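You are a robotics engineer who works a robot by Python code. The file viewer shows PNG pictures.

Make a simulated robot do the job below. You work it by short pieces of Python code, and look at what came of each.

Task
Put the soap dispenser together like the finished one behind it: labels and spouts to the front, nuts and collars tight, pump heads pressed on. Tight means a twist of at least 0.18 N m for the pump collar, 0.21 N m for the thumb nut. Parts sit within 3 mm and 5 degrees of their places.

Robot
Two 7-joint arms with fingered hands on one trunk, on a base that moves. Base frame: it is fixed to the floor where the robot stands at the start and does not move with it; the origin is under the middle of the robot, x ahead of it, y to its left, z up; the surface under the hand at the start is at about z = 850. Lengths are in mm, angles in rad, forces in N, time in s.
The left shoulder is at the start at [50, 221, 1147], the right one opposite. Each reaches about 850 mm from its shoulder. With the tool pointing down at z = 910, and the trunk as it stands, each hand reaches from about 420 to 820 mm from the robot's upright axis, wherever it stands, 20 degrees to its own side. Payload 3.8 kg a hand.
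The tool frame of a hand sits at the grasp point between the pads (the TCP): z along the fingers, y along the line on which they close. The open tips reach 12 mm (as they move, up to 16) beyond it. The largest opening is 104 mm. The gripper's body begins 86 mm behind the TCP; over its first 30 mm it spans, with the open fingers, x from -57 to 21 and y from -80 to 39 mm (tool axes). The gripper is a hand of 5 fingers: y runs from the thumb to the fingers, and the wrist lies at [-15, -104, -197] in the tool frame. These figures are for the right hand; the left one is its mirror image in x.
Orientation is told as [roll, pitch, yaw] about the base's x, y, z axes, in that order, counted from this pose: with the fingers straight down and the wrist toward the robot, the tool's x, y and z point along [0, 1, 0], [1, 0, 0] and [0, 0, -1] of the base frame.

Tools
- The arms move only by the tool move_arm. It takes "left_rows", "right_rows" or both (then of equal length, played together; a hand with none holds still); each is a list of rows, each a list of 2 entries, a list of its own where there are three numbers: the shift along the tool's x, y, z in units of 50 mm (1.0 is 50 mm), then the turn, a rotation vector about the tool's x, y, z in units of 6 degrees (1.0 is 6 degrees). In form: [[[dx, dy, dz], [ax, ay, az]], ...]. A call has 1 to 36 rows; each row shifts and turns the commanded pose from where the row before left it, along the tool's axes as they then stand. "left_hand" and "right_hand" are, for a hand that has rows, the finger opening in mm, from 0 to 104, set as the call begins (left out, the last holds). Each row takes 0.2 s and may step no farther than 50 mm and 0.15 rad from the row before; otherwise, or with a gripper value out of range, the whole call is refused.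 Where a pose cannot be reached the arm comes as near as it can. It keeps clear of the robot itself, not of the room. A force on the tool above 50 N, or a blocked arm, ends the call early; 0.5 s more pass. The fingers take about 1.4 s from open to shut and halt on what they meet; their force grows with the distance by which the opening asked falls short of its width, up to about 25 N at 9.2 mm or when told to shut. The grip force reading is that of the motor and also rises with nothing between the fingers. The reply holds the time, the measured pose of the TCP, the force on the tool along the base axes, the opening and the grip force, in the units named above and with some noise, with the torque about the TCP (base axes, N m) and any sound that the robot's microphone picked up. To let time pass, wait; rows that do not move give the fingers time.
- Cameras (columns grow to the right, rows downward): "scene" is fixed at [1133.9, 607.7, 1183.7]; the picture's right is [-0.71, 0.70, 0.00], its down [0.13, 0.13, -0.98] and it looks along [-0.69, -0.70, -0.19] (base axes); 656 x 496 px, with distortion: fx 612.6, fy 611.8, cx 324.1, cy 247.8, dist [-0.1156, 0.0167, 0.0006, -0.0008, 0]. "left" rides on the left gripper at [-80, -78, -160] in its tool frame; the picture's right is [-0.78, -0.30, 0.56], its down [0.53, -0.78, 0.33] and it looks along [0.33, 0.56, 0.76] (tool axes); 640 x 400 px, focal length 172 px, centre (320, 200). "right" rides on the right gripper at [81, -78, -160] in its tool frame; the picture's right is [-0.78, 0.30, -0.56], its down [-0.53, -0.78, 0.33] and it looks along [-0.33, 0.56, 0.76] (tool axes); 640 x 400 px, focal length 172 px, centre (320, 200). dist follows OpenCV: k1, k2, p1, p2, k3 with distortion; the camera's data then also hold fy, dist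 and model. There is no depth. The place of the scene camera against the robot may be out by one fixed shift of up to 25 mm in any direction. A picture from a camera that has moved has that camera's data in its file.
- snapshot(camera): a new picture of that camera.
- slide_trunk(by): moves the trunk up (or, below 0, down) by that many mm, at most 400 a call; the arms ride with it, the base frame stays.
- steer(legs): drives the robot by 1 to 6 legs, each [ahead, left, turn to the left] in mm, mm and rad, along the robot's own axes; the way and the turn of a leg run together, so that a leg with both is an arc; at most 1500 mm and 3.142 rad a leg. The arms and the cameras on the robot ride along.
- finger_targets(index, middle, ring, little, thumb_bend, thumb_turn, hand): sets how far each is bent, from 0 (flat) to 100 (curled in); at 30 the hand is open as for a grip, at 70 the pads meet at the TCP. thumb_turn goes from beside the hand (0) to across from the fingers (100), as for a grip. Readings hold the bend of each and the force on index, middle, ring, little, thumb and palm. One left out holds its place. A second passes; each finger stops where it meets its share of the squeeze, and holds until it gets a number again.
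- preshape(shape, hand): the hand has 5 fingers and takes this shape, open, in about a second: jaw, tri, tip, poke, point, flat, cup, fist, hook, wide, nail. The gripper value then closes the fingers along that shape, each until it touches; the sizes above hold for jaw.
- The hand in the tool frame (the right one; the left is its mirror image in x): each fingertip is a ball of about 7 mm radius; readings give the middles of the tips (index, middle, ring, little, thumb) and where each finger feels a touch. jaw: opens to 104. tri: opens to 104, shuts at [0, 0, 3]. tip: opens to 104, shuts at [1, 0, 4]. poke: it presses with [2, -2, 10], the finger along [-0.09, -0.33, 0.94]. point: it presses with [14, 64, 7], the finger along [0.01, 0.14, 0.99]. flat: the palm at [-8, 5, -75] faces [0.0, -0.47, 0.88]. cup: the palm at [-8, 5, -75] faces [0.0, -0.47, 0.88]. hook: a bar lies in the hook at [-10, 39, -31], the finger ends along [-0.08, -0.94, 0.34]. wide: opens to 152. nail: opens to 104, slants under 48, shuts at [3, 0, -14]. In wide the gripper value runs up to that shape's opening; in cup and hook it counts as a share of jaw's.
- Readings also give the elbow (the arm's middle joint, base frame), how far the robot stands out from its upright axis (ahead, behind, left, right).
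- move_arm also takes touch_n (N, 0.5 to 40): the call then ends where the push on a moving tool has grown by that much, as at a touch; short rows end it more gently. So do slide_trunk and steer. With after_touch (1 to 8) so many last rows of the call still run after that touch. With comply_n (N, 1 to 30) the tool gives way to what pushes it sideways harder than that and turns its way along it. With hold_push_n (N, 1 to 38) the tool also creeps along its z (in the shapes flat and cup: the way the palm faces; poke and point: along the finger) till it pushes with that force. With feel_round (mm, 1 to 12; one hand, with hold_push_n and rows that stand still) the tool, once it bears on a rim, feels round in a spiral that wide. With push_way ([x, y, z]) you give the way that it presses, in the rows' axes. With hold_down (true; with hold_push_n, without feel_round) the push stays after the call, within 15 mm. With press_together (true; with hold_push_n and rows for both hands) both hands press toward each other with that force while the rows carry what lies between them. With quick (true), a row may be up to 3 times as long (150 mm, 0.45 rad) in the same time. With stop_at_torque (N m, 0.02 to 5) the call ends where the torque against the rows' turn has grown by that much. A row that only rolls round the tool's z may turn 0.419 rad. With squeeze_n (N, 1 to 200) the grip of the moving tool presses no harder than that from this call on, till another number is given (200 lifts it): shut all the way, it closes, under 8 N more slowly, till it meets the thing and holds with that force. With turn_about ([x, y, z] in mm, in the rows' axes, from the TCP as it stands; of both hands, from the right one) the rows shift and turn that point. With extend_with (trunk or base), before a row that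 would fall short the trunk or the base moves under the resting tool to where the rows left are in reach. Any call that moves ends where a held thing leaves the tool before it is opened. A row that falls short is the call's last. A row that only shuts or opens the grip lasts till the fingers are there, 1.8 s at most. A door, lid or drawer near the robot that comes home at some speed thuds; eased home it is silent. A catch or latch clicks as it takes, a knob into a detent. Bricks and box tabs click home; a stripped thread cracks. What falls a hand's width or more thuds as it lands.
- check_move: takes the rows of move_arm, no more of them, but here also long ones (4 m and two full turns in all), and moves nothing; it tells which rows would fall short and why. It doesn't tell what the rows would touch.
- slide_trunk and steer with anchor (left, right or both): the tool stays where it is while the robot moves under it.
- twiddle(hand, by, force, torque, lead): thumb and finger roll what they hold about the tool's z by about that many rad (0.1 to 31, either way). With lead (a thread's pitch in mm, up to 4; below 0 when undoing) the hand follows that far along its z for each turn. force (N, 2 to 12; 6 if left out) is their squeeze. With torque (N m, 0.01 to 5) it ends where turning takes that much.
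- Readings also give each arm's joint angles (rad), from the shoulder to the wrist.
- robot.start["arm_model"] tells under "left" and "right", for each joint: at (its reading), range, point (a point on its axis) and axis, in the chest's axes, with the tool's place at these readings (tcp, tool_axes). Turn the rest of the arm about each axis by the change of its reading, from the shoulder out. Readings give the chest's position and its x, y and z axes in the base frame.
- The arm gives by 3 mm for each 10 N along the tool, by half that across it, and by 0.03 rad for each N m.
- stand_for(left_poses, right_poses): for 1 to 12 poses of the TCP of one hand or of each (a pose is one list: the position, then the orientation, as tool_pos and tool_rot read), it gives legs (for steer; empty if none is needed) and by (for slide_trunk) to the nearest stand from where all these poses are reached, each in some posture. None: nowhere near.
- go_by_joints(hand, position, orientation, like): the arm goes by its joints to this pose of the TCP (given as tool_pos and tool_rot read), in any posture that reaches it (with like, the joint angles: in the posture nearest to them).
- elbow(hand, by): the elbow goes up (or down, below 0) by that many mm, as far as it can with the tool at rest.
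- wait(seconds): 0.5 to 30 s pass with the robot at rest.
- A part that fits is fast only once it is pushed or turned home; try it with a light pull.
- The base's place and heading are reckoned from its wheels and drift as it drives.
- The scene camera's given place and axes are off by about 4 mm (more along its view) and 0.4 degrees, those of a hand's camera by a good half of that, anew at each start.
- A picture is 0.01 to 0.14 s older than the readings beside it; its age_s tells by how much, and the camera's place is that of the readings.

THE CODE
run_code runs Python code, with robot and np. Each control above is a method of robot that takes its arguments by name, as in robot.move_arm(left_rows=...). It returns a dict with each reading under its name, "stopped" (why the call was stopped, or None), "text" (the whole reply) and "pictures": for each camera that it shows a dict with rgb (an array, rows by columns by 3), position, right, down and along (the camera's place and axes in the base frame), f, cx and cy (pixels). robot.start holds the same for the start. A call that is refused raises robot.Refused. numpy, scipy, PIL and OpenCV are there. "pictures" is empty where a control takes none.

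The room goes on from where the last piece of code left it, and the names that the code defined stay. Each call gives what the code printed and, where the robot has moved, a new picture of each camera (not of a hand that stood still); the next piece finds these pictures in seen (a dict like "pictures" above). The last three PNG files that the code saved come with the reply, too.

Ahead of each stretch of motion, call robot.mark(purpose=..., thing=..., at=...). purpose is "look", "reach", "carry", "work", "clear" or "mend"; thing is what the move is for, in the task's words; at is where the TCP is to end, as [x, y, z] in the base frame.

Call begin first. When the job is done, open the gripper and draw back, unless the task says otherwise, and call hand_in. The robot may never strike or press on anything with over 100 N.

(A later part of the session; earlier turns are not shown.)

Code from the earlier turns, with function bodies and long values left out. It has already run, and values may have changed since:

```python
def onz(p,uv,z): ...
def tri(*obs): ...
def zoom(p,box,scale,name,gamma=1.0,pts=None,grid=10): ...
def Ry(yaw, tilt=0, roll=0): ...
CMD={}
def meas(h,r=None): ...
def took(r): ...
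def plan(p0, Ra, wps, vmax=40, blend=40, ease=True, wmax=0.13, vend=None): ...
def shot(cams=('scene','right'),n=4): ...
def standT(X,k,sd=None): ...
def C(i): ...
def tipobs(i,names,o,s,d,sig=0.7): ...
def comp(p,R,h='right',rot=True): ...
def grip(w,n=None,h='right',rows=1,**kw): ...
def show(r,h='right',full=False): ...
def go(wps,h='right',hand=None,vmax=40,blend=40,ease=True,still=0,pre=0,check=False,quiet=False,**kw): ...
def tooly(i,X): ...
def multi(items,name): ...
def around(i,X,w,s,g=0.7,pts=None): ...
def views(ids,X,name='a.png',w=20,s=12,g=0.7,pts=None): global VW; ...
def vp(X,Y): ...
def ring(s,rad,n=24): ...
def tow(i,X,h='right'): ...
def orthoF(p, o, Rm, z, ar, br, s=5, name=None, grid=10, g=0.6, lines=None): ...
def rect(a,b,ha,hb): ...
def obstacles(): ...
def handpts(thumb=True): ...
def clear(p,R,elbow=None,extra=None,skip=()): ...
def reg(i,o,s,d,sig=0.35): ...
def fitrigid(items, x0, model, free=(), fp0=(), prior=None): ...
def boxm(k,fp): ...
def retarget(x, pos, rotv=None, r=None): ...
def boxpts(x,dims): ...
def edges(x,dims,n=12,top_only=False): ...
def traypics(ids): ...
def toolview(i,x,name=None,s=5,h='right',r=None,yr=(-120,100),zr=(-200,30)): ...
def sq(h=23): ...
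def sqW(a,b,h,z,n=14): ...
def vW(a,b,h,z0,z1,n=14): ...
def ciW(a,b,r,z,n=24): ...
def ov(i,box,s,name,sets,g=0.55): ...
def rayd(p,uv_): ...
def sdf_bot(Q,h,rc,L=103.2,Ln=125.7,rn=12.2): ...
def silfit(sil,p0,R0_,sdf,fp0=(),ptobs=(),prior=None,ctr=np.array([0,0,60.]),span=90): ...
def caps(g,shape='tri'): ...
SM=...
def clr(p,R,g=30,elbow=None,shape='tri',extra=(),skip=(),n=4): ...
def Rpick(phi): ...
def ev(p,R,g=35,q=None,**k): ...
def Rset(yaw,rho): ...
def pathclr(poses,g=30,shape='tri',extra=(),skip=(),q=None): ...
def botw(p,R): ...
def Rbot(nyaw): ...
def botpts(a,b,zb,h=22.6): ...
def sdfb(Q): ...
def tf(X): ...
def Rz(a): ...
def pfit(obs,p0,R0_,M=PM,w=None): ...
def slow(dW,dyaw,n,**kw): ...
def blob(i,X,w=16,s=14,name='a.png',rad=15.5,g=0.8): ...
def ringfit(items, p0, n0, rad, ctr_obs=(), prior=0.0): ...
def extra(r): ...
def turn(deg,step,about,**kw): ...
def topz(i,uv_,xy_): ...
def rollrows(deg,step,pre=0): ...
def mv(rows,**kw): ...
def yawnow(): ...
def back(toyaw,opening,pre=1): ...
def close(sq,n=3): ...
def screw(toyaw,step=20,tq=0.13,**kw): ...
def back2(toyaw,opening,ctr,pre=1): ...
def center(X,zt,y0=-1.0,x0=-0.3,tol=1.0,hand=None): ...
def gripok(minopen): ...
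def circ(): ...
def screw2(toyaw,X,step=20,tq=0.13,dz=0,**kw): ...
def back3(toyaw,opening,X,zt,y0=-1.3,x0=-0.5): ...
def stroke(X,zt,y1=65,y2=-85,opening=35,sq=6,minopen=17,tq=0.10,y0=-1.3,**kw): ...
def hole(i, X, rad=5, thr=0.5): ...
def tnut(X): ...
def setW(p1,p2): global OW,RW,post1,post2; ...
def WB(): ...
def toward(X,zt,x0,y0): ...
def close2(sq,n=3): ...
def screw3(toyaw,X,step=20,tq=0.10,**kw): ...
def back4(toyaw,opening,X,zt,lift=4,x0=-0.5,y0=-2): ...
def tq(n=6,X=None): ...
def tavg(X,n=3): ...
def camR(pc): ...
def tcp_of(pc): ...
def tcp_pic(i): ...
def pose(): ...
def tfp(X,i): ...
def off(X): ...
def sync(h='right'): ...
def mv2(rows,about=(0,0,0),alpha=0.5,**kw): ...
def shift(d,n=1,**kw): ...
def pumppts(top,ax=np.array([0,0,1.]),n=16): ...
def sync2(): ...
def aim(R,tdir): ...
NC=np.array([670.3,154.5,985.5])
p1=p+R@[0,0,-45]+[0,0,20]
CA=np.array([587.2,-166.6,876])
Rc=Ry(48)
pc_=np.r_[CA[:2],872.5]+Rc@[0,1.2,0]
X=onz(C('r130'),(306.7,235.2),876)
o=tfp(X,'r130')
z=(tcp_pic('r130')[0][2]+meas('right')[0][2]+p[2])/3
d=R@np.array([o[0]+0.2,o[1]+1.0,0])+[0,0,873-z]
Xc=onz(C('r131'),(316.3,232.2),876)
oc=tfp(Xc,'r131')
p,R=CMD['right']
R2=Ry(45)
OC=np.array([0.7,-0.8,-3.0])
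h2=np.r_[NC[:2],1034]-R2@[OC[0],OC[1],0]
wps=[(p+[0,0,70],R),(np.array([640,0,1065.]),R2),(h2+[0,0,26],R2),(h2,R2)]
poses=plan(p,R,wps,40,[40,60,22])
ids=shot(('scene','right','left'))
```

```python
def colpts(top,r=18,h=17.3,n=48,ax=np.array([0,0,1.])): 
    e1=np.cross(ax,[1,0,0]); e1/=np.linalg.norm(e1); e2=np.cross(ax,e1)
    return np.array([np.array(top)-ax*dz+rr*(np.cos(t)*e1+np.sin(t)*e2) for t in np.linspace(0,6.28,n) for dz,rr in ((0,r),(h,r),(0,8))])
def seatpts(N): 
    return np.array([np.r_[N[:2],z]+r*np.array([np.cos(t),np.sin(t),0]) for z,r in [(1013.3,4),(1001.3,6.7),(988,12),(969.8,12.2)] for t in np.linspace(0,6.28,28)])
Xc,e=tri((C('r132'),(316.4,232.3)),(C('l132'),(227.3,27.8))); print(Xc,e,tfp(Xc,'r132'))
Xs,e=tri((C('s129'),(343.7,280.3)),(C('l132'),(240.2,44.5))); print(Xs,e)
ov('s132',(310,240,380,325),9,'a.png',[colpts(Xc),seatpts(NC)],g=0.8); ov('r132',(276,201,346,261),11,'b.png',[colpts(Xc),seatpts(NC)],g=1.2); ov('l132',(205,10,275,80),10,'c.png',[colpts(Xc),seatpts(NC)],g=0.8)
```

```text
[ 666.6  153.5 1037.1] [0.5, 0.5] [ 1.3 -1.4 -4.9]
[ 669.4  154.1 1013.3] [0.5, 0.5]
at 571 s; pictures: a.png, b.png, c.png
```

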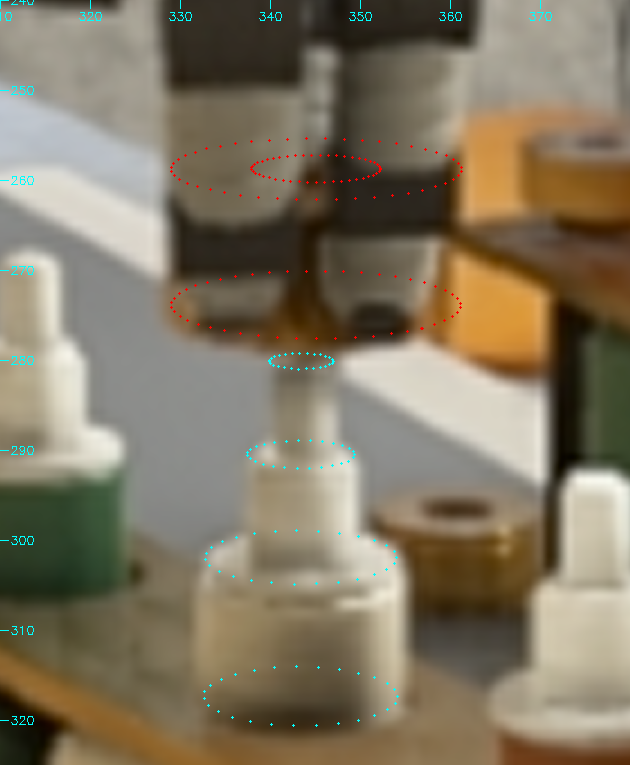

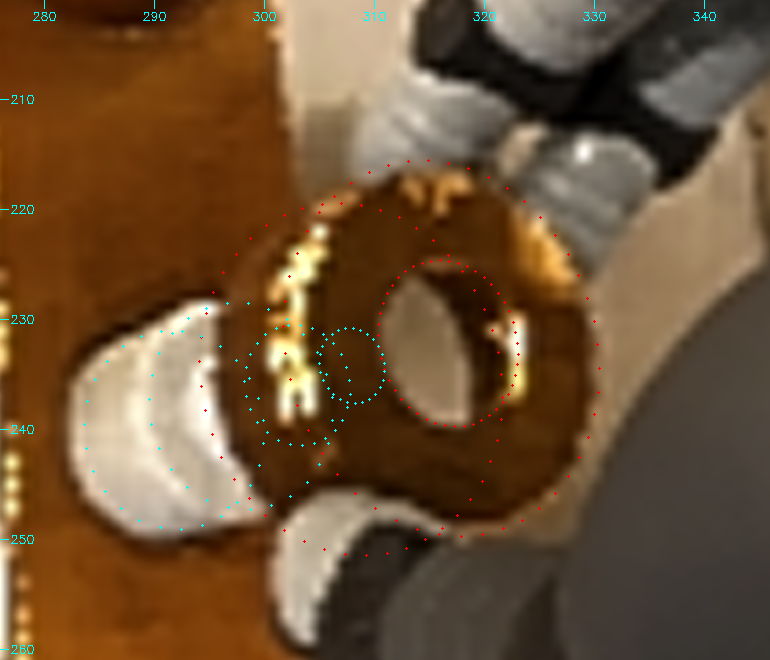

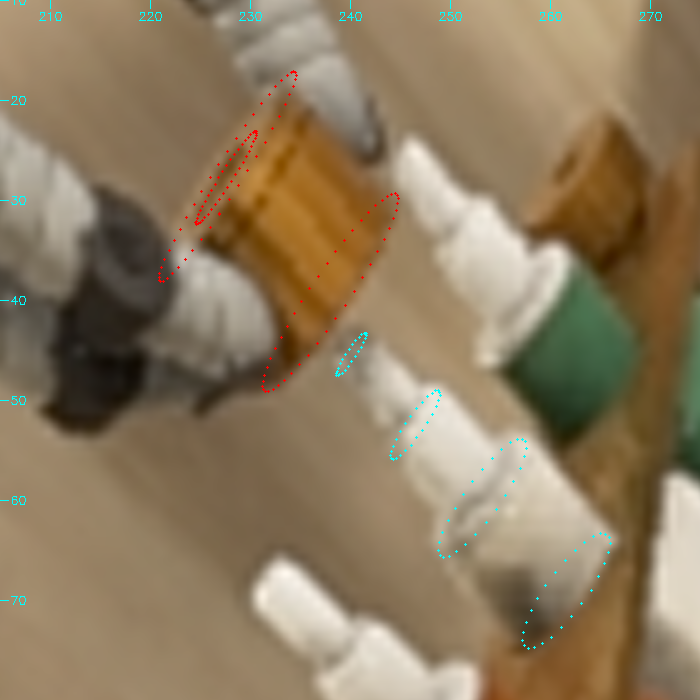

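```python
p,R=CMD['right']
r=go([(p+[1.4,0.3,-5],R),(p+[1.4,0.3,-27],R)],vmax=10,blend=3,touch_n=3)
ids=shot(('scene','right','left'))
zoom(C(ids[0]),(310,255,380,325),9,'a.png',gamma=0.8); zoom(C(ids[1]),(286,201,346,261),12,'b.png',gamma=1.1); zoom(C(ids[2]),(220,25,280,85),11,'c.png',gamma=0.8)
```

```text
t=572.4 right pos [ 673.   154.6 1006.2] yaw/tilt/roll [45.38  0.06 -0.11] F [0.4, -0.4, 0.2] T [0.04, 0.02, 0.03] open 26.4 grip 12.3 ff [8.3, 4.6, 0.0, 0.1, 12.9, 0.0] elbow [341.6, -121.8, 1217.1] stopped=None
    cmd-meas [-0.2  0.3  0.8] [ 0.12  0.04 -0.38] rows 5
pics ['s133', 'r133', 'l133']
at 572 s; pictures: scene, right, a.png, b.png, c.png
```

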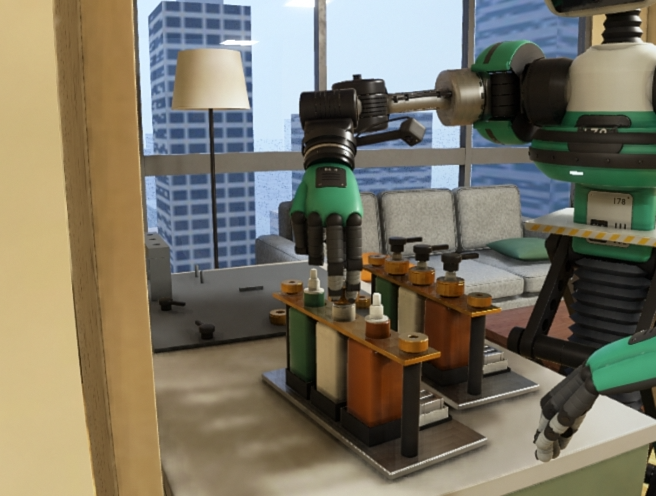

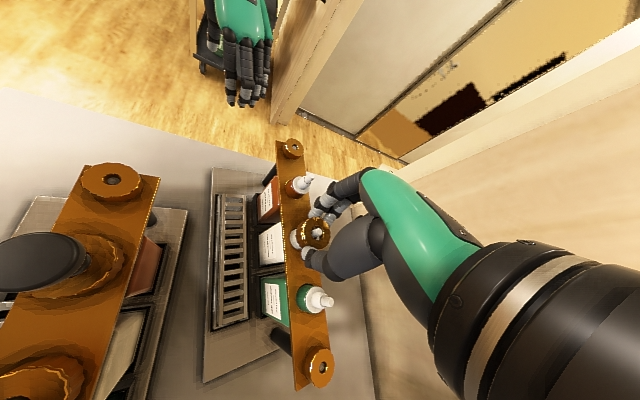

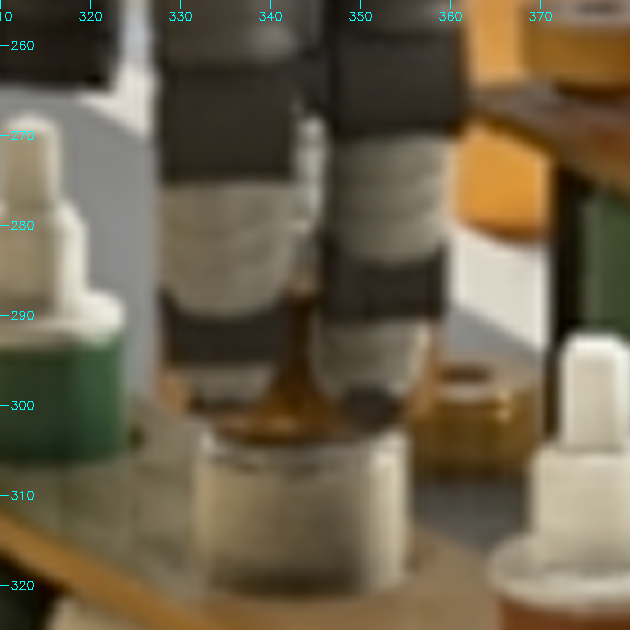

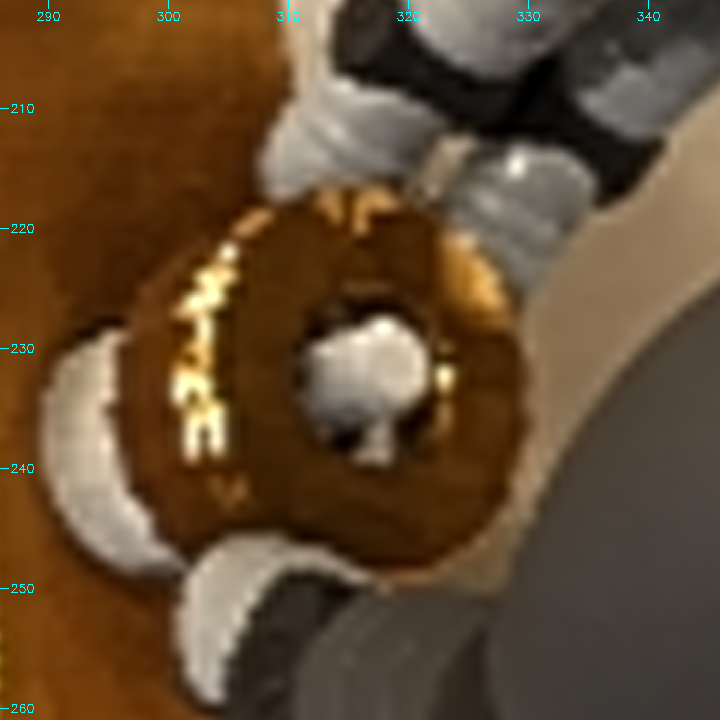

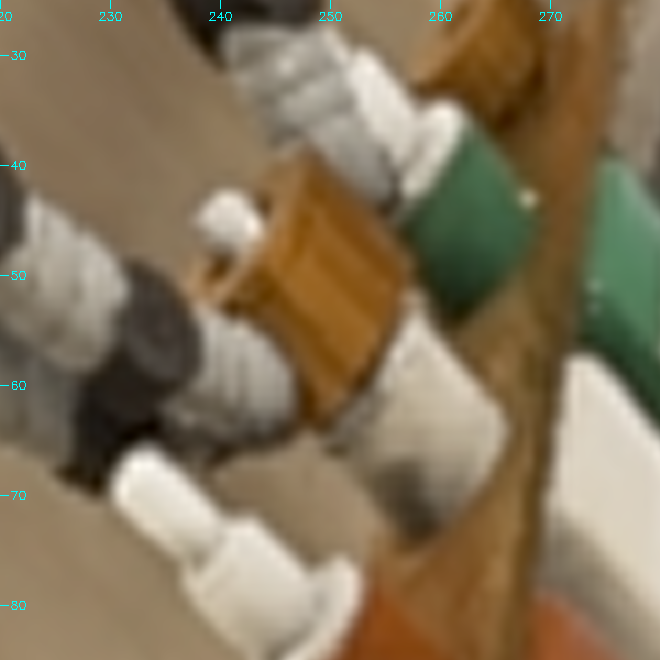

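```python
p,R=CMD['right']
r=go([(p+[-0.2,0.2,-18],R)],vmax=5,touch_n=3); print(pose()[0],circ())
ids=shot(('scene','right','left'))
zoom(C(ids[0]),(310,255,380,325),9,'a.png',gamma=0.8); zoom(C(ids[2]),(220,25,280,85),11,'c.png',gamma=0.8)
```

```text
t=574.0 right pos [673.1 156.6 996.2] yaw/tilt/roll [45.26 -0.11 -0.17] F [0.5, 0.3, -0.1] T [-0.02, 0.0, -0.01] open 26.5 grip 12.3 ff [8.3, 4.2, 0.0, 0.0, 12.6, 0.0] elbow [340.3, -120.4, 1213.9] stopped=stopped in row 5 (right hand): the force on the tool changed by as much as was asked; the commanded pose now lies on the row's line, as far along as the tool got
    cmd-meas [-0.5 -1.6 -0. ] [ 0.04  0.2  -0.26] rows 6
[672.67 154.34 996.84] (array([ 0.82, -0.99]), 22.358122420012506)
pics ['s134', 'r134', 'l134']
at 574 s; pictures: scene, right, a.png, c.png
```

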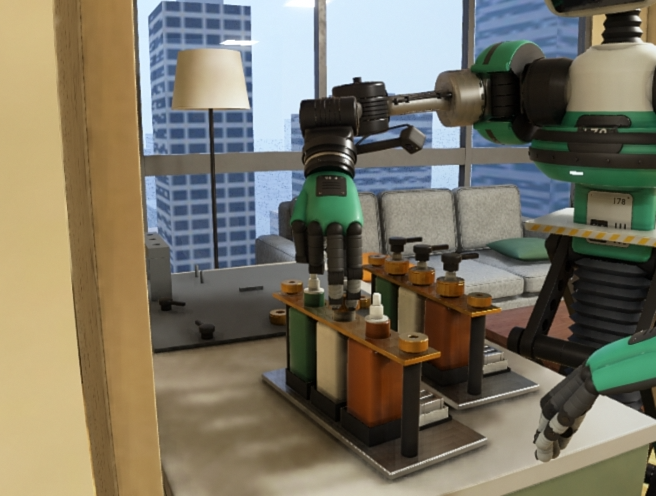

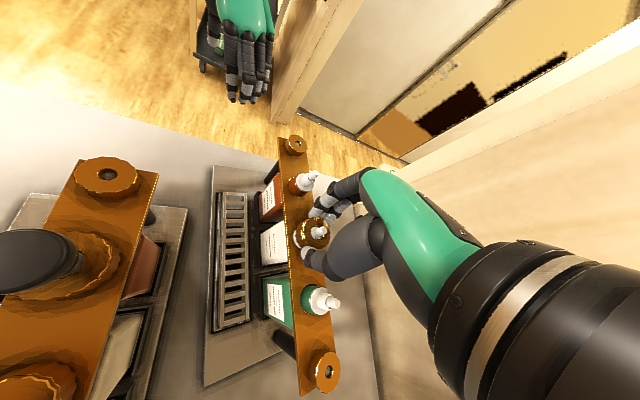

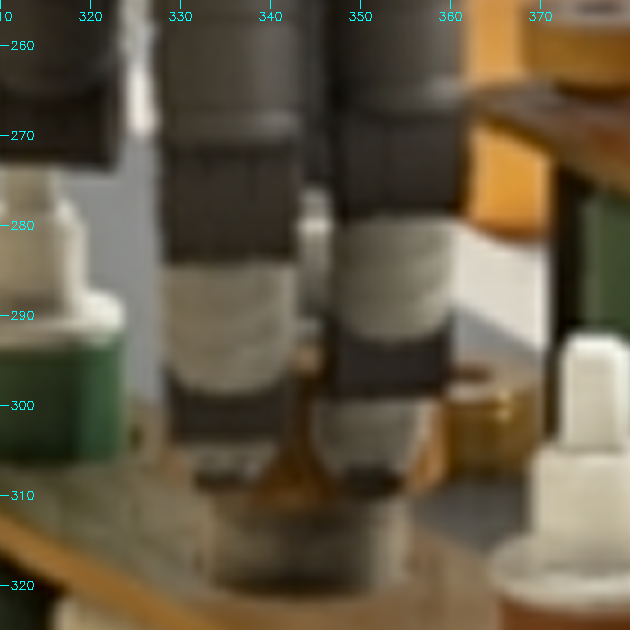

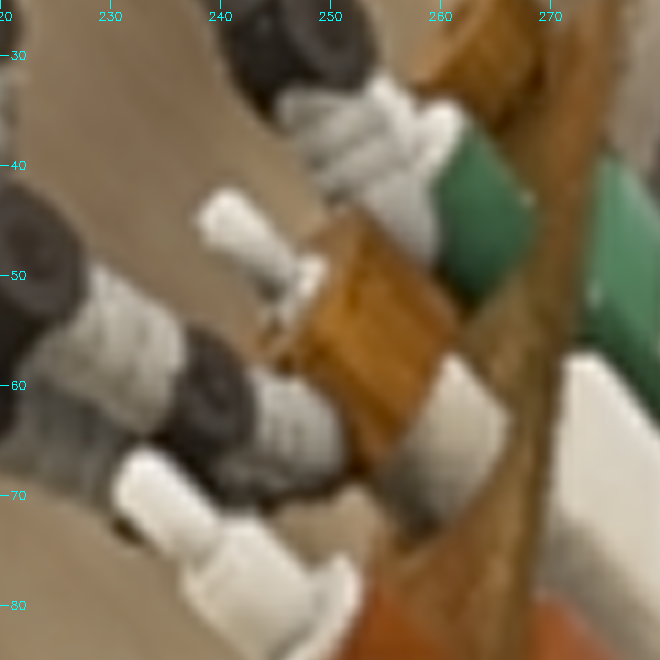

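```python
robot.mark(purpose='work',thing='pump collar',at=[float(NC[0]),float(NC[1]),988.])
sync2(); CO=np.array([670.6,154.6,999.]); print(off(CO))
r=mv2(rollrows(yawnow()+68,14),about=(0.9,-1.2,0),hold_push_n=3,stop_at_torque=0.15); print(circ(),tnut(CO))
ids=shot(('scene','right','left'))
zoom(C(ids[0]),(310,255,380,325),9,'a.png',gamma=0.8); zoom(C(ids[1]),(286,201,346,261),11,'b.png',gamma=1.0); zoom(C(ids[2]),(220,25,280,85),11,'c.png',gamma=0.8)
```

```text
[ 1.7 -1.3 -2.2]
t=576.4 right pos [669.1 153.2 994.9] yaw/tilt/roll [-68.12  -0.11   0.34] F [0.6, 0.7, 3.3] T [0.0, -0.02, 0.03] open 26.7 grip 12.1 ff [8.5, 4.0, 0.0, 0.1, 12.9, 0.0] elbow [370.9, 22.9, 1212.2] stopped=None
    true [669.8 153.5 995.2] err [-1.2 -0.3 -1.3]
(array([ 1.26, -1.09]), 22.289358725312916) 0.03
pics ['s135', 'r135', 'l135']
at 576 s; pictures: scene, right, a.png, b.png, c.png
```

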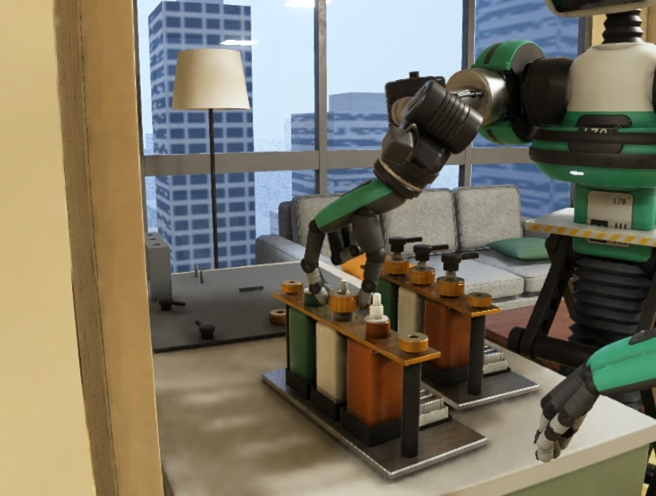

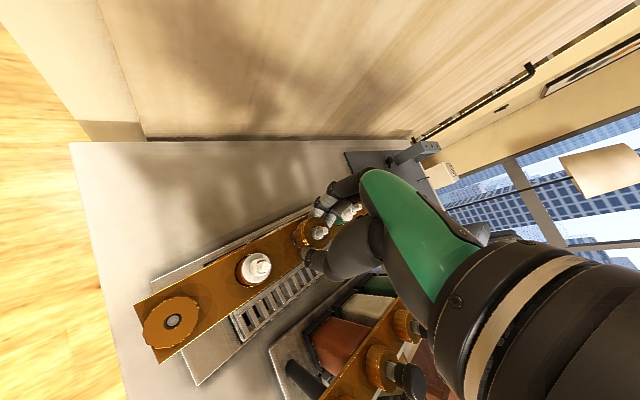

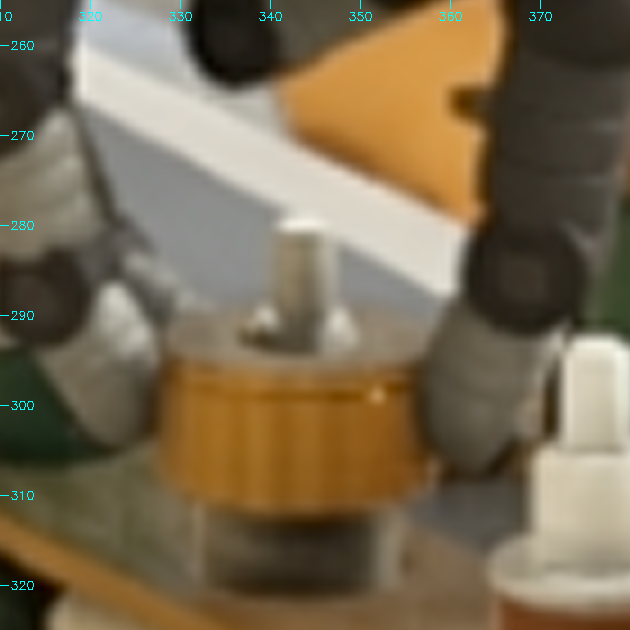

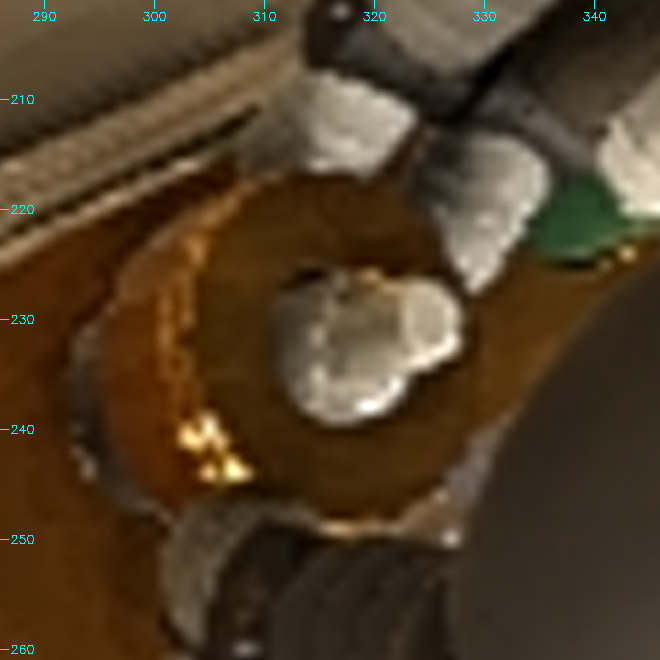

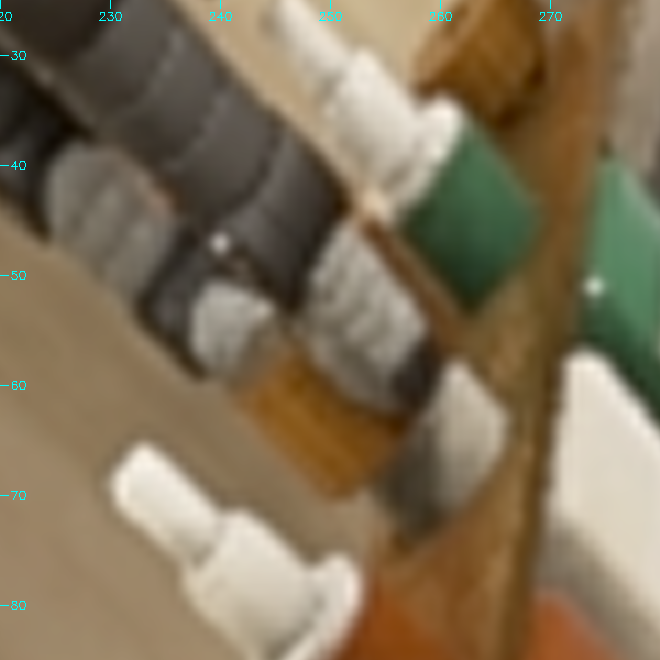

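```python
def cstroke(X,zt,y1=50,y2=-72,opening=41,sq=9,tq=0.10,x0=0.3,y0=-1.3,**kw):
    d=toward(X,zt,x0,y0)
    mv2([[d/50,[0,0,0]]]+rollrows(yawnow()-y1,23.5,0),about=(x0,y0,0),right_hand=opening,alpha=0.3)
    p1=pose()[0]; p2,R_=meas('right'); o=R_.T@(np.r_[X[:2],zt]-(p1+p2+CMD['right'][0])/3); print('   off',o.round(1))
    if abs(o[0]-x0)>2.5 or abs(o[1]-y0)>3.5: print('off centre'); return None
    close2(sq)
    if not gripok(22): print('grip not ok'); return None
    r=screw3(y2,X,tq=tq,**kw); print('   T',tnut(X),circ()); return r
sync2(); CO[:2]=[670.3,154.4]
for zt in [994.5,993.5]:
    r=cstroke(CO,zt)
    if r is None or r['stopped']: break
ids=shot(('scene','right'))
zoom(C(ids[0]),(310,255,380,325),9,'a.png',gamma=0.8); zoom(C(ids[1]),(286,201,346,261),11,'b.png',gamma=1.0)
```

```text
t=578.4 right pos [670.9 155.2 994. ] yaw/tilt/roll [50.02  0.11  0.17] F [0.2, -0.4, -0.4] T [-0.02, 0.0, 0.01] open 40.1 grip 0.0 ff [0.1, 0.0, 0.0, 0.1, 0.1, 0.1] elbow [340.9, -116.7, 1201.5] stopped=None
    true [670.7 155.2 994.9] err [-0.7 -0.   0.4]
   off [-0. -1.  0.]
t=580.1 right pos [671.  154.9 993.9] yaw/tilt/roll [49.79  0.06  0.06] F [-0.9, -0.1, -0.5] T [-0.04, 0.04, -0.03] open 29.6 grip 7.7 ff [3.8, 3.3, 0.0, 0.0, 6.7, 0.1] elbow [340.3, -121.3, 1201.6] stopped=None
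    {'right_mean force': [-0.02, -0.13, 0.07]}
    true [670.8 155.  994.8] err [-0.4 -0.2  0.2]
   about [ 0.1 -1.  -0. ] circ (array([ 0.69, -0.08]), 22.82193841866046)
t=582.2 right pos [672.3 153.1 993.7] yaw/tilt/roll [-71.68   0.34   0.11] F [0.6, 2.2, 0.7] T [-0.02, 0.01, 0.04] open 29.9 grip 9.1 ff [4.3, 3.2, 0.0, 0.0, 8.5, 0.0] elbow [371.2, 38.4, 1214.1] stopped=None
    true [671.6 154.4 993.5] err [ 1.   1.  -1.3]
   T 0.045 (array([ 0.85, -0.22]), 22.678631371061055)
t=584.3 right pos [671.7 155.  992.9] yaw/tilt/roll [49.79 -0.06 -0.11] F [0.2, 0.0, 0.0] T [0.0, -0.01, 0.0] open 40.8 grip 0.1 ff [0.0, 0.1, 0.1, 0.1, 0.1, 0.0] elbow [340.2, -120.9, 1204.8] stopped=None
    true [672.3 154.8 993.2] err [ 0.9 -0.4 -0.3]
   off [ 0.9 -1.4 -0.3]
t=585.8 right pos [671.4 155.1 992.6] yaw/tilt/roll [49.56  0.   -0.11] F [-0.2, 0.0, 0.2] T [0.01, -0.01, 0.03] open 29.7 grip 6.7 ff [2.3, 3.6, 0.0, 0.1, 5.6, 0.0] elbow [342.5, -117.8, 1202.6] stopped=None
    {'right_mean force': [0.11, -0.1, 0.03]}
    true [672.1 154.8 992.9] err [ 0.5 -0.2 -0.5]
   about [ 0.8 -1.4 -0. ] circ (array([-1.63, -0.32]), 23.03443332903929)
t=587.8 right pos [670.  154.4 993.4] yaw/tilt/roll [-71.85   0.23   0.17] F [3.5, 2.4, 0.2] T [0.02, 0.01, 0.05] open 26.5 grip 9.0 ff [4.7, 3.4, 0.1, 0.0, 7.9, 0.0] elbow [369.7, 35.3, 1211.3] stopped=None
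    true [670.7 152.5 993. ] err [ 0.7 -0.3 -0.1]
   T 0.049 (array([ 2.1 , -0.66]), 22.733313981786484)
pics ['s136', 'r136']
at 588 s; pictures: scene, right, a.png, b.png
```

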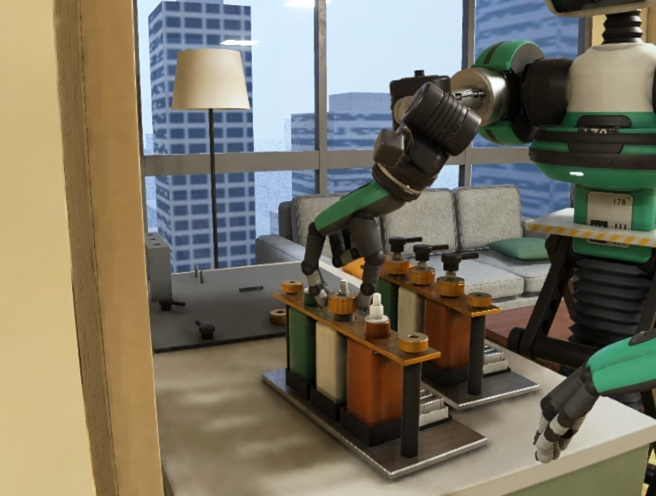

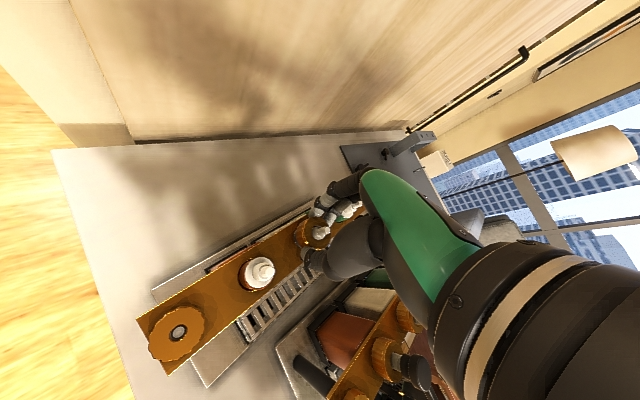

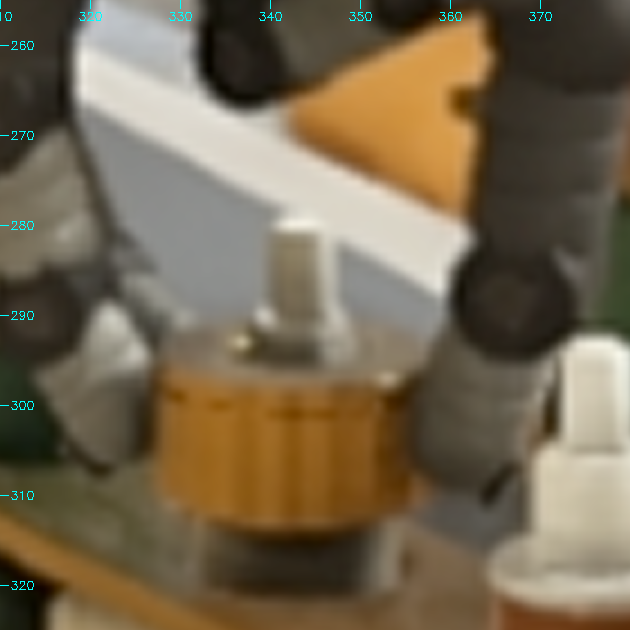

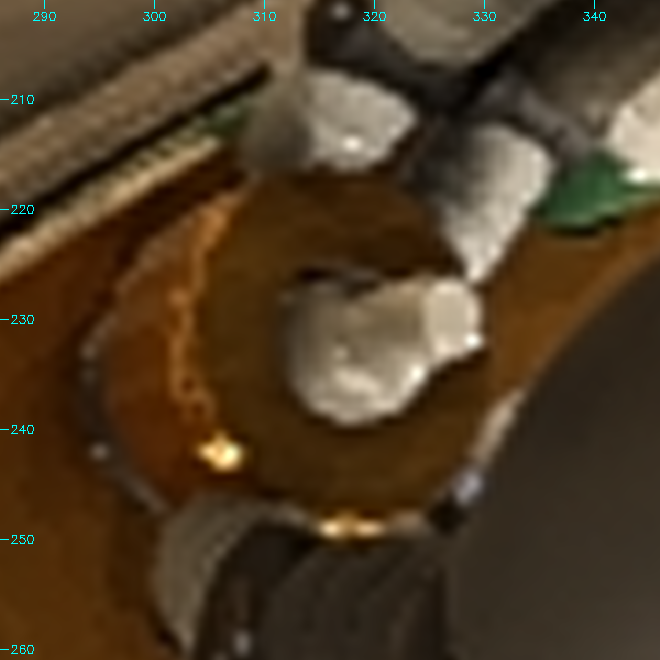

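```python
CO[:2]=[670.5,154.6]
for zt in [992.5,991.5,990.5]:
    r=cstroke(CO,zt)
    if r is None or r['stopped']: break
ids=shot(('scene','right'))
zoom(C(ids[0]),(270,255,440,365),5,'a.png',gamma=0.8); zoom(C(ids[1]),(286,201,346,261),11,'b.png',gamma=1.0)
```

```text
t=590.7 right pos [669.8 157.3 992.6] yaw/tilt/roll [50.36  0.06 -0.29] F [0.3, 0.1, 0.6] T [0.02, -0.01, 0.01] open 42.1 grip 0.0 ff [0.1, 0.0, 0.0, 0.1, 0.1, 0.0] elbow [340.8, -118.9, 1208.9] stopped=None
    true [669.8 155.7 991.8] err [-1.7  0.3 -0.7]
   off [-1.2 -1.  -0.3]
t=592.2 right pos [669.8 157.6 992.9] yaw/tilt/roll [50.13  0.   -0.17] F [0.3, 0.4, -0.3] T [-0.04, 0.0, 0.01] open 27.6 grip 6.1 ff [2.8, 4.0, 0.1, 0.1, 5.9, 0.0] elbow [340.8, -118.9, 1208.9] stopped=None
    {'right_mean force': [-0.04, 0.13, 0.29]}
    true [669.8 155.8 993.2] err [-1.3  0.3  0.9]
   about [-0.7 -0.7  0. ] circ (array([-0.85, -1.84]), 22.509955416569277)
t=594.3 right pos [672.1 153.6 992.4] yaw/tilt/roll [-72.36  -0.11   0.29] F [1.6, 0.6, 0.5] T [-0.02, 0.03, 0.04] open 28.3 grip 7.9 ff [2.7, 3.3, 0.1, 0.1, 5.8, 0.0] elbow [370.1, 38.9, 1217.8] stopped=None
    true [670.7 153.3 992.2] err [-0.7 -0.8 -0.6]
   T 0.043 (array([-2.05, -1.22]), 23.24741767863677)
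t=596.4 right pos [673.7 155.6 992.6] yaw/tilt/roll [50.59 -0.17 -0.4 ] F [-0.1, 0.4, -0.6] T [0.01, -0.04, -0.01] open 40.0 grip 0.2 ff [0.0, 0.1, 0.0, 0.1, 0.0, 0.0] elbow [341.6, -115.7, 1210.0] stopped=None
    true [672.9 155.6 990.8] err [ 1.3  0.2 -0.7]
   off [ 1.2 -2.2  0. ]
t=597.9 right pos [673.8 155.7 992.5] yaw/tilt/roll [50.42 -0.23 -0.4 ] F [0.2, -0.6, -0.2] T [0.01, -0.03, -0.02] open 28.0 grip 7.0 ff [4.1, 2.4, 0.0, 0.1, 6.1, 0.0] elbow [341.6, -115.7, 1210.0] stopped=None
    {'right_mean force': [0.25, 0.0, 0.1]}
    true [672.9 155.6 990.6] err [ 1.   0.2 -0.7]
   about [ 0.9 -2.  -0. ] circ (array([ 1.7 , -2.35]), 22.818200070231075)
t=600.0 right pos [671.1 151.8 991.3] yaw/tilt/roll [-72.02  -0.46   0.11] F [-0.4, -0.1, -0.1] T [0.01, 0.03, 0.03] open 27.2 grip 9.2 ff [4.5, 3.6, 0.0, 0.0, 8.4, 0.0] elbow [369.6, 37.2, 1220.3] stopped=None
    true [671.2 151.7 992.1] err [ 1.  -0.7  1.2]
   T 0.029 (array([ 2.5 , -2.52]), 22.73399287381666)
t=602.0 right pos [670.5 157.5 991. ] yaw/tilt/roll [50.08  0.06 -0.17] F [0.4, 0.5, 0.2] T [0.0, 0.0, 0.02] open 40.8 grip 0.1 ff [0.0, 0.1, 0.0, 0.0, 0.1, 0.0] elbow [341.7, -119.0, 1214.8] stopped=None
    true [669.8 157.5 990.3] err [-1.8  2.1 -0.2]
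   off [-1.6 -1.8  0.1]
t=603.6 right pos [670.3 157.2 990.5] yaw/tilt/roll [50.02  0.11 -0.17] F [-0.5, 0.9, -0.2] T [-0.01, -0.01, 0.04] open 28.2 grip 8.9 ff [4.2, 3.8, 0.1, 0.1, 7.8, 0.0] elbow [341.7, -119.0, 1214.8] stopped=None
    {'right_mean force': [0.0, 0.27, 0.11]}
    true [669.7 157.3 989.8] err [-1.4  1.2 -0.6]
   about [-1.4 -1.5  0. ] circ (array([-1.59, -0.42]), 22.105951944537892)
t=605.6 right pos [672.4 153.9 989.7] yaw/tilt/roll [-72.19   0.     0.  ] F [-1.1, 1.4, -0.1] T [0.04, 0.02, 0.06] open 28.3 grip 9.2 ff [3.5, 3.4, 0.1, 0.1, 8.4, 0.1] elbow [369.0, 46.3, 1218.4] stopped=None
    true [672.8 152.9 989.3] err [ 0.5 -0.8 -0.8]
   T 0.062 (array([-1.28, -1.46]), 22.901140803309953)
pics ['s137', 'r137']
at 606 s; pictures: scene, a.png, b.png
```

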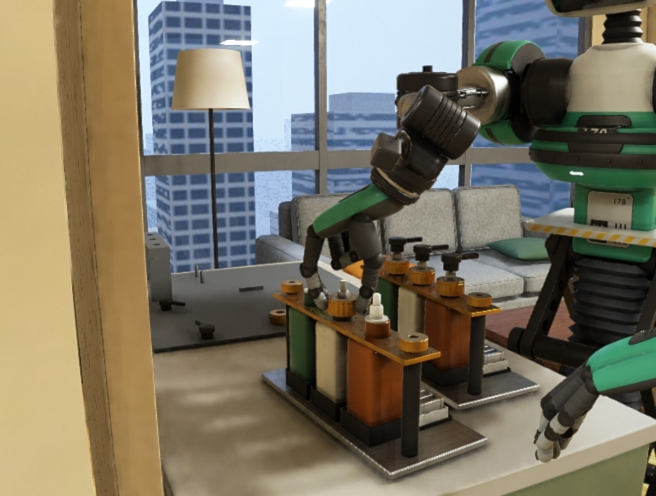

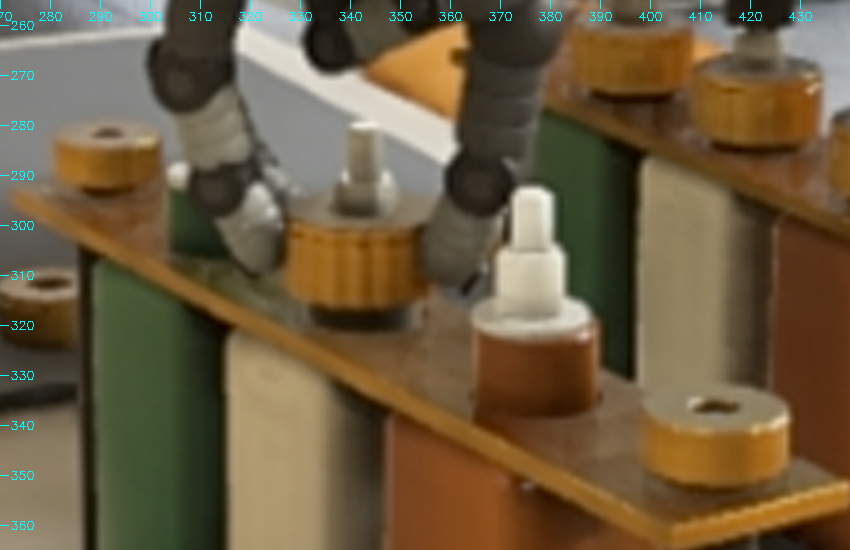

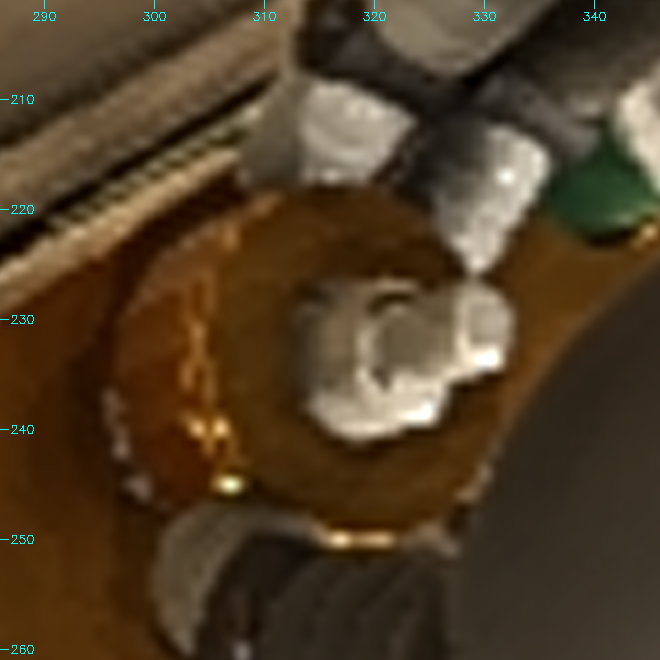

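```python
CO[:2]=[670.7,154.5]
for zt in [989.5,988.7,988]:
    r=cstroke(CO,zt,tq=0.12)
    if r is None or r['stopped'] or tnut(CO)>0.1: break
ids=shot(('scene','right'))
zoom(C(ids[0]),(310,255,380,325),9,'a.png',gamma=0.8)
```

```text
t=607.7 right pos [673.7 154.5 991.1] yaw/tilt/roll [50.31  0.11 -0.17] F [0.1, 0.7, 0.2] T [-0.02, -0.02, -0.04] open 40.0 grip 0.0 ff [0.0, 0.0, 0.0, 0.0, 0.1, 0.0] elbow [345.0, -116.8, 1214.8] stopped=None
    true [673.6 154.2 990.1] err [ 1.8 -1.1  0.6]
   off [ 1.9 -1.6  0.8]
t=609.4 right pos [673.5 154.1 990.9] yaw/tilt/roll [50.13  0.11 -0.06] F [0.4, -0.3, 0.4] T [-0.01, 0.03, 0.0] open 28.3 grip 9.5 ff [4.4, 3.6, 0.1, 0.0, 8.8, 0.0] elbow [345.0, -116.8, 1214.8] stopped=None
    {'right_mean force': [-0.24, -0.23, -0.03]}
    true [672.9 154.7 991.4] err [ 0.6 -0.3  1.7]
   about [ 1.2 -1.5 -0. ] circ (array([-0.38, -0.52]), 22.792696629057136)
t=611.5 right pos [668.5 153.9 991.8] yaw/tilt/roll [-72.42  -0.11   0.  ] F [1.7, 1.6, -0.1] T [0.04, 0.07, 0.04] open 27.8 grip 8.7 ff [4.5, 3.4, 0.0, 0.0, 8.9, 0.0] elbow [371.3, 41.2, 1226.6] stopped=None
    true [669.6 152.9 990.3] err [-0.4  0.1 -0.2]
   T 0.037 (array([-0.38, -0.52]), 22.792696629057136)
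t=613.6 right pos [671.8 156.3 989.2] yaw/tilt/roll [50.36 -0.    0.11] F [0.8, 0.6, 0.9] T [0.02, -0.01, -0.01] open 40.3 grip 0.0 ff [0.1, 0.0, 0.0, 0.0, 0.0, 0.0] elbow [348.4, -117.1, 1215.8] stopped=None
    true [672.  154.8 989.1] err [ 0.3 -0.5  0.4]
   off [ 0.3 -1.5  0.3]
t=615.3 right pos [671.8 155.8 989.3] yaw/tilt/roll [50.25 -0.06  0.23] F [0.1, -1.4, 0.4] T [0.0, 0.01, 0.02] open 27.6 grip 8.9 ff [4.3, 3.4, 0.0, 0.0, 8.7, 0.1] elbow [348.4, -117.1, 1215.8] stopped=None
    {'right_mean force': [-0.18, -0.36, 0.13]}
    true [672.  154.3 989. ] err [ 0.2 -0.8  0.2]
   about [ 0.8 -1.  -0. ] circ (array([1.79, 0.11]), 22.45081800631173)
t=617.3 right pos [668.8 154.3 987.2] yaw/tilt/roll [-71.79   0.     0.23] F [1.5, 1.6, -0.3] T [-0.03, -0.03, 0.01] open 27.3 grip 8.4 ff [4.6, 3.1, 0.0, 0.0, 7.9, 0.1] elbow [373.0, 37.9, 1228.4] stopped=None
    true [670.1 153.5 989. ] err [-0.1  0.2  0.1]
   T 0.007 (array([1.79, 0.11]), 22.45081800631173)
t=619.3 right pos [671.2 156.3 989.2] yaw/tilt/roll [49.9  -0.17 -0.17] F [-0.4, 0.5, -0.7] T [-0.02, -0.01, 0.01] open 39.1 grip 0.0 ff [0.1, 0.0, 0.0, 0.1, 0.0, 0.0] elbow [344.2, -116.2, 1224.6] stopped=None
    true [670.5 156.1 987.6] err [-1.3  0.8 -0.4]
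   off [-0.7 -1.3  0.2]
t=621.0 right pos [671.2 156.1 987.6] yaw/tilt/roll [49.9  -0.11 -0.17] F [-0.8, -0.1, 0.2] T [0.03, -0.01, 0.0] open 25.0 grip 8.9 ff [4.9, 4.0, 0.0, 0.0, 9.7, 0.1] elbow [344.8, -117.4, 1220.6] stopped=None
    {'right_mean force': [-0.27, -0.35, 0.05]}
    true [670.4 156.  987. ] err [-1.   0.5 -0.9]
   about [-0.7 -1.1 -0. ] circ (array([-2.49, -0.44]), 22.482486190186822)
t=623.0 right pos [673.2 154.3 988.1] yaw/tilt/roll [-71.68  -0.17   0.23] F [-1.3, 2.2, 0.0] T [0.01, 0.0, 0.03] open 24.7 grip 8.8 ff [5.7, 3.6, 0.0, 0.0, 10.3, 0.0] elbow [372.6, 41.2, 1229.4] stopped=None
    true [673.3 154.4 988.1] err [1.6 0.7 0.6]
   T 0.035 (array([-1.26, -1.03]), 22.377365987676665)
pics ['s138', 'r138']
at 623 s; pictures: scene, right, a.png
```

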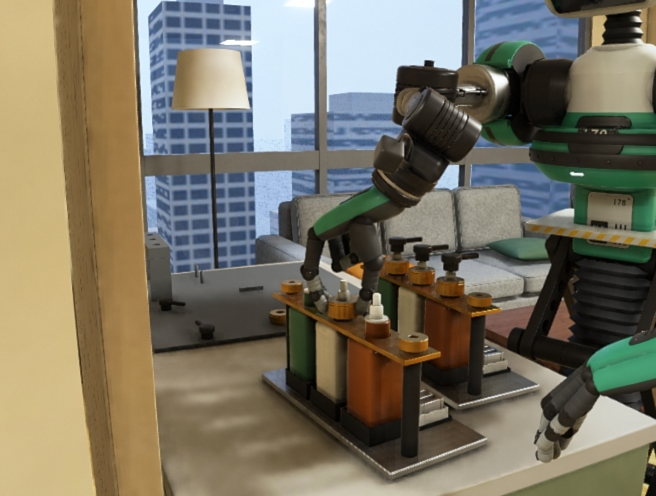

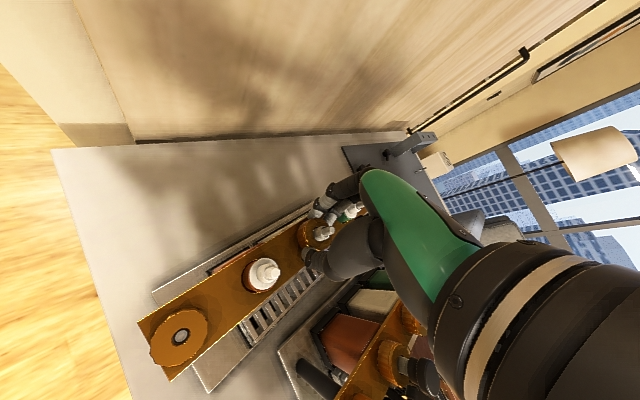

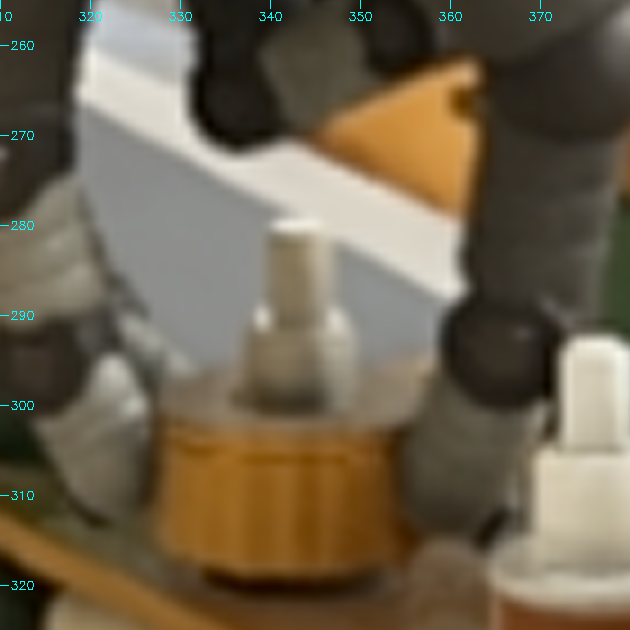

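```python
print(topz('s138',(343,299.2),CO[:2]))
r=cstroke(CO,987.3,tq=0.15,sq=16,step=10)
```

```text
[670.8  154.4  991.16]
t=625.1 right pos [672.8 155.1 988.3] yaw/tilt/roll [50.13 -0.17 -0.29] F [-1.0, -0.4, 0.2] T [-0.02, 0.0, -0.01] open 41.6 grip 0.0 ff [0.0, 0.0, 0.1, 0.0, 0.0, 0.0] elbow [344.6, -115.6, 1220.5] stopped=None
    true [670.6 156.1 986.7] err [-1.1  0.8 -0.6]
   off [ 0.  -1.4  0.1]
t=626.6 right pos [672.5 155.  988.3] yaw/tilt/roll [49.85 -0.17 -0.23] F [-0.1, 0.8, -0.6] T [0.03, -0.03, 0.03] open 29.8 grip 11.6 ff [3.9, 4.4, 0.0, 0.0, 7.6, 0.0] elbow [344.6, -115.6, 1220.5] stopped=None
    {'right_mean force': [0.1, 0.32, -0.09]}
    true [670.3 156.1 986.8] err [-1.2  0.6 -0.3]
   about [-0.8 -1.1 -0. ] circ (array([-2.09, -1.32]), 22.870823147019767)
t=628.4 right pos [672.9 154.  987.8] yaw/tilt/roll [ 8.37 -0.11 -0.06] F [-0.5, 0.1, -0.3] T [0.03, 0.0, 0.16] open 26.3 grip 15.8 ff [10.2, 7.2, 0.0, 0.0, 14.3, 0.0] elbow [352.2, -108.5, 1246.1] stopped=stopped in row 6 (right hand): the torque grew by the amount asked; the commanded pose is now the measured one
    true [673.1 154.8 987.3] err [1.3 1.1 0.3]
    ['stopped in row 6 (right hand): the torque grew by the amount asked; the commanded pose is now the measured one']
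   T 0.16 (array([ 0.55, -1.2 ]), 21.7242099978589)
at 628 s; pictures: scene, right
```

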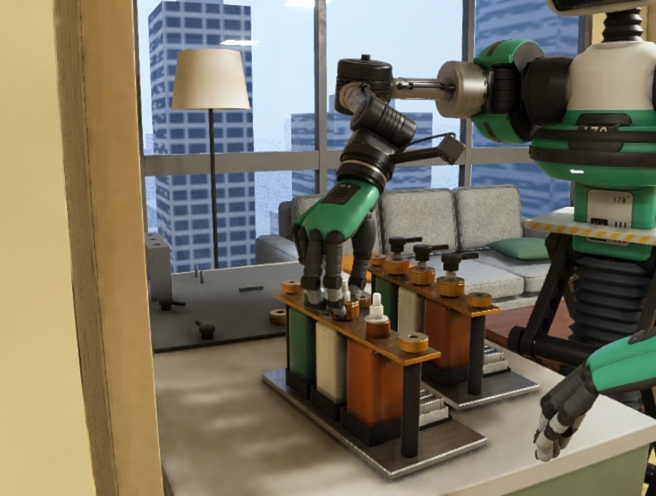

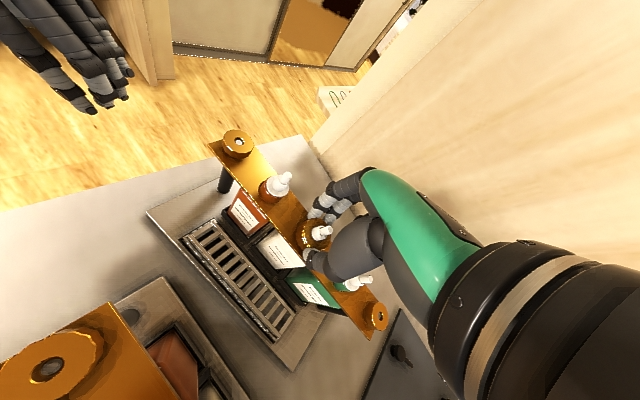

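```python
r=screw3(yawnow()-40,CO,step=3.5,tq=0.13,squeeze_n=20); print('T',tnut(CO),circ())
ids=shot(('scene','right','left'))
zoom(C(ids[0]),(260,270,450,440),5,'a.png',gamma=0.8); zoom(C(ids[1]),(215,170,375,320),6,'b.png',gamma=1.0)
```

```text
about [ 0.  -2.4 -0. ] circ (array([ 0.55, -1.2 ]), 21.7242099978589)
t=629.8 right pos [673.3 154.2 987.6] yaw/tilt/roll [1.55 0.06 0.06] F [-2.5, 0.2, 0.0] T [0.0, 0.02, 0.3] open 25.1 grip 19.5 ff [13.1, 7.8, 0.0, 0.0, 18.9, 0.0] elbow [353.0, -100.7, 1250.5] stopped=stopped in row 4 (right hand): the torque grew by the amount asked; the commanded pose is now the measured one
    true [672.9 155.3 987. ] err [ 0.2  2.1 -0.3]
    ['stopped in row 4 (right hand): the torque grew by the amount asked; the commanded pose is now the measured one']
T 0.3 (array([-0.28, -1.63]), 21.947533061638584)
pics ['s139', 'r139', 'l139']
at 630 s; pictures: scene, right, a.png, b.png
```

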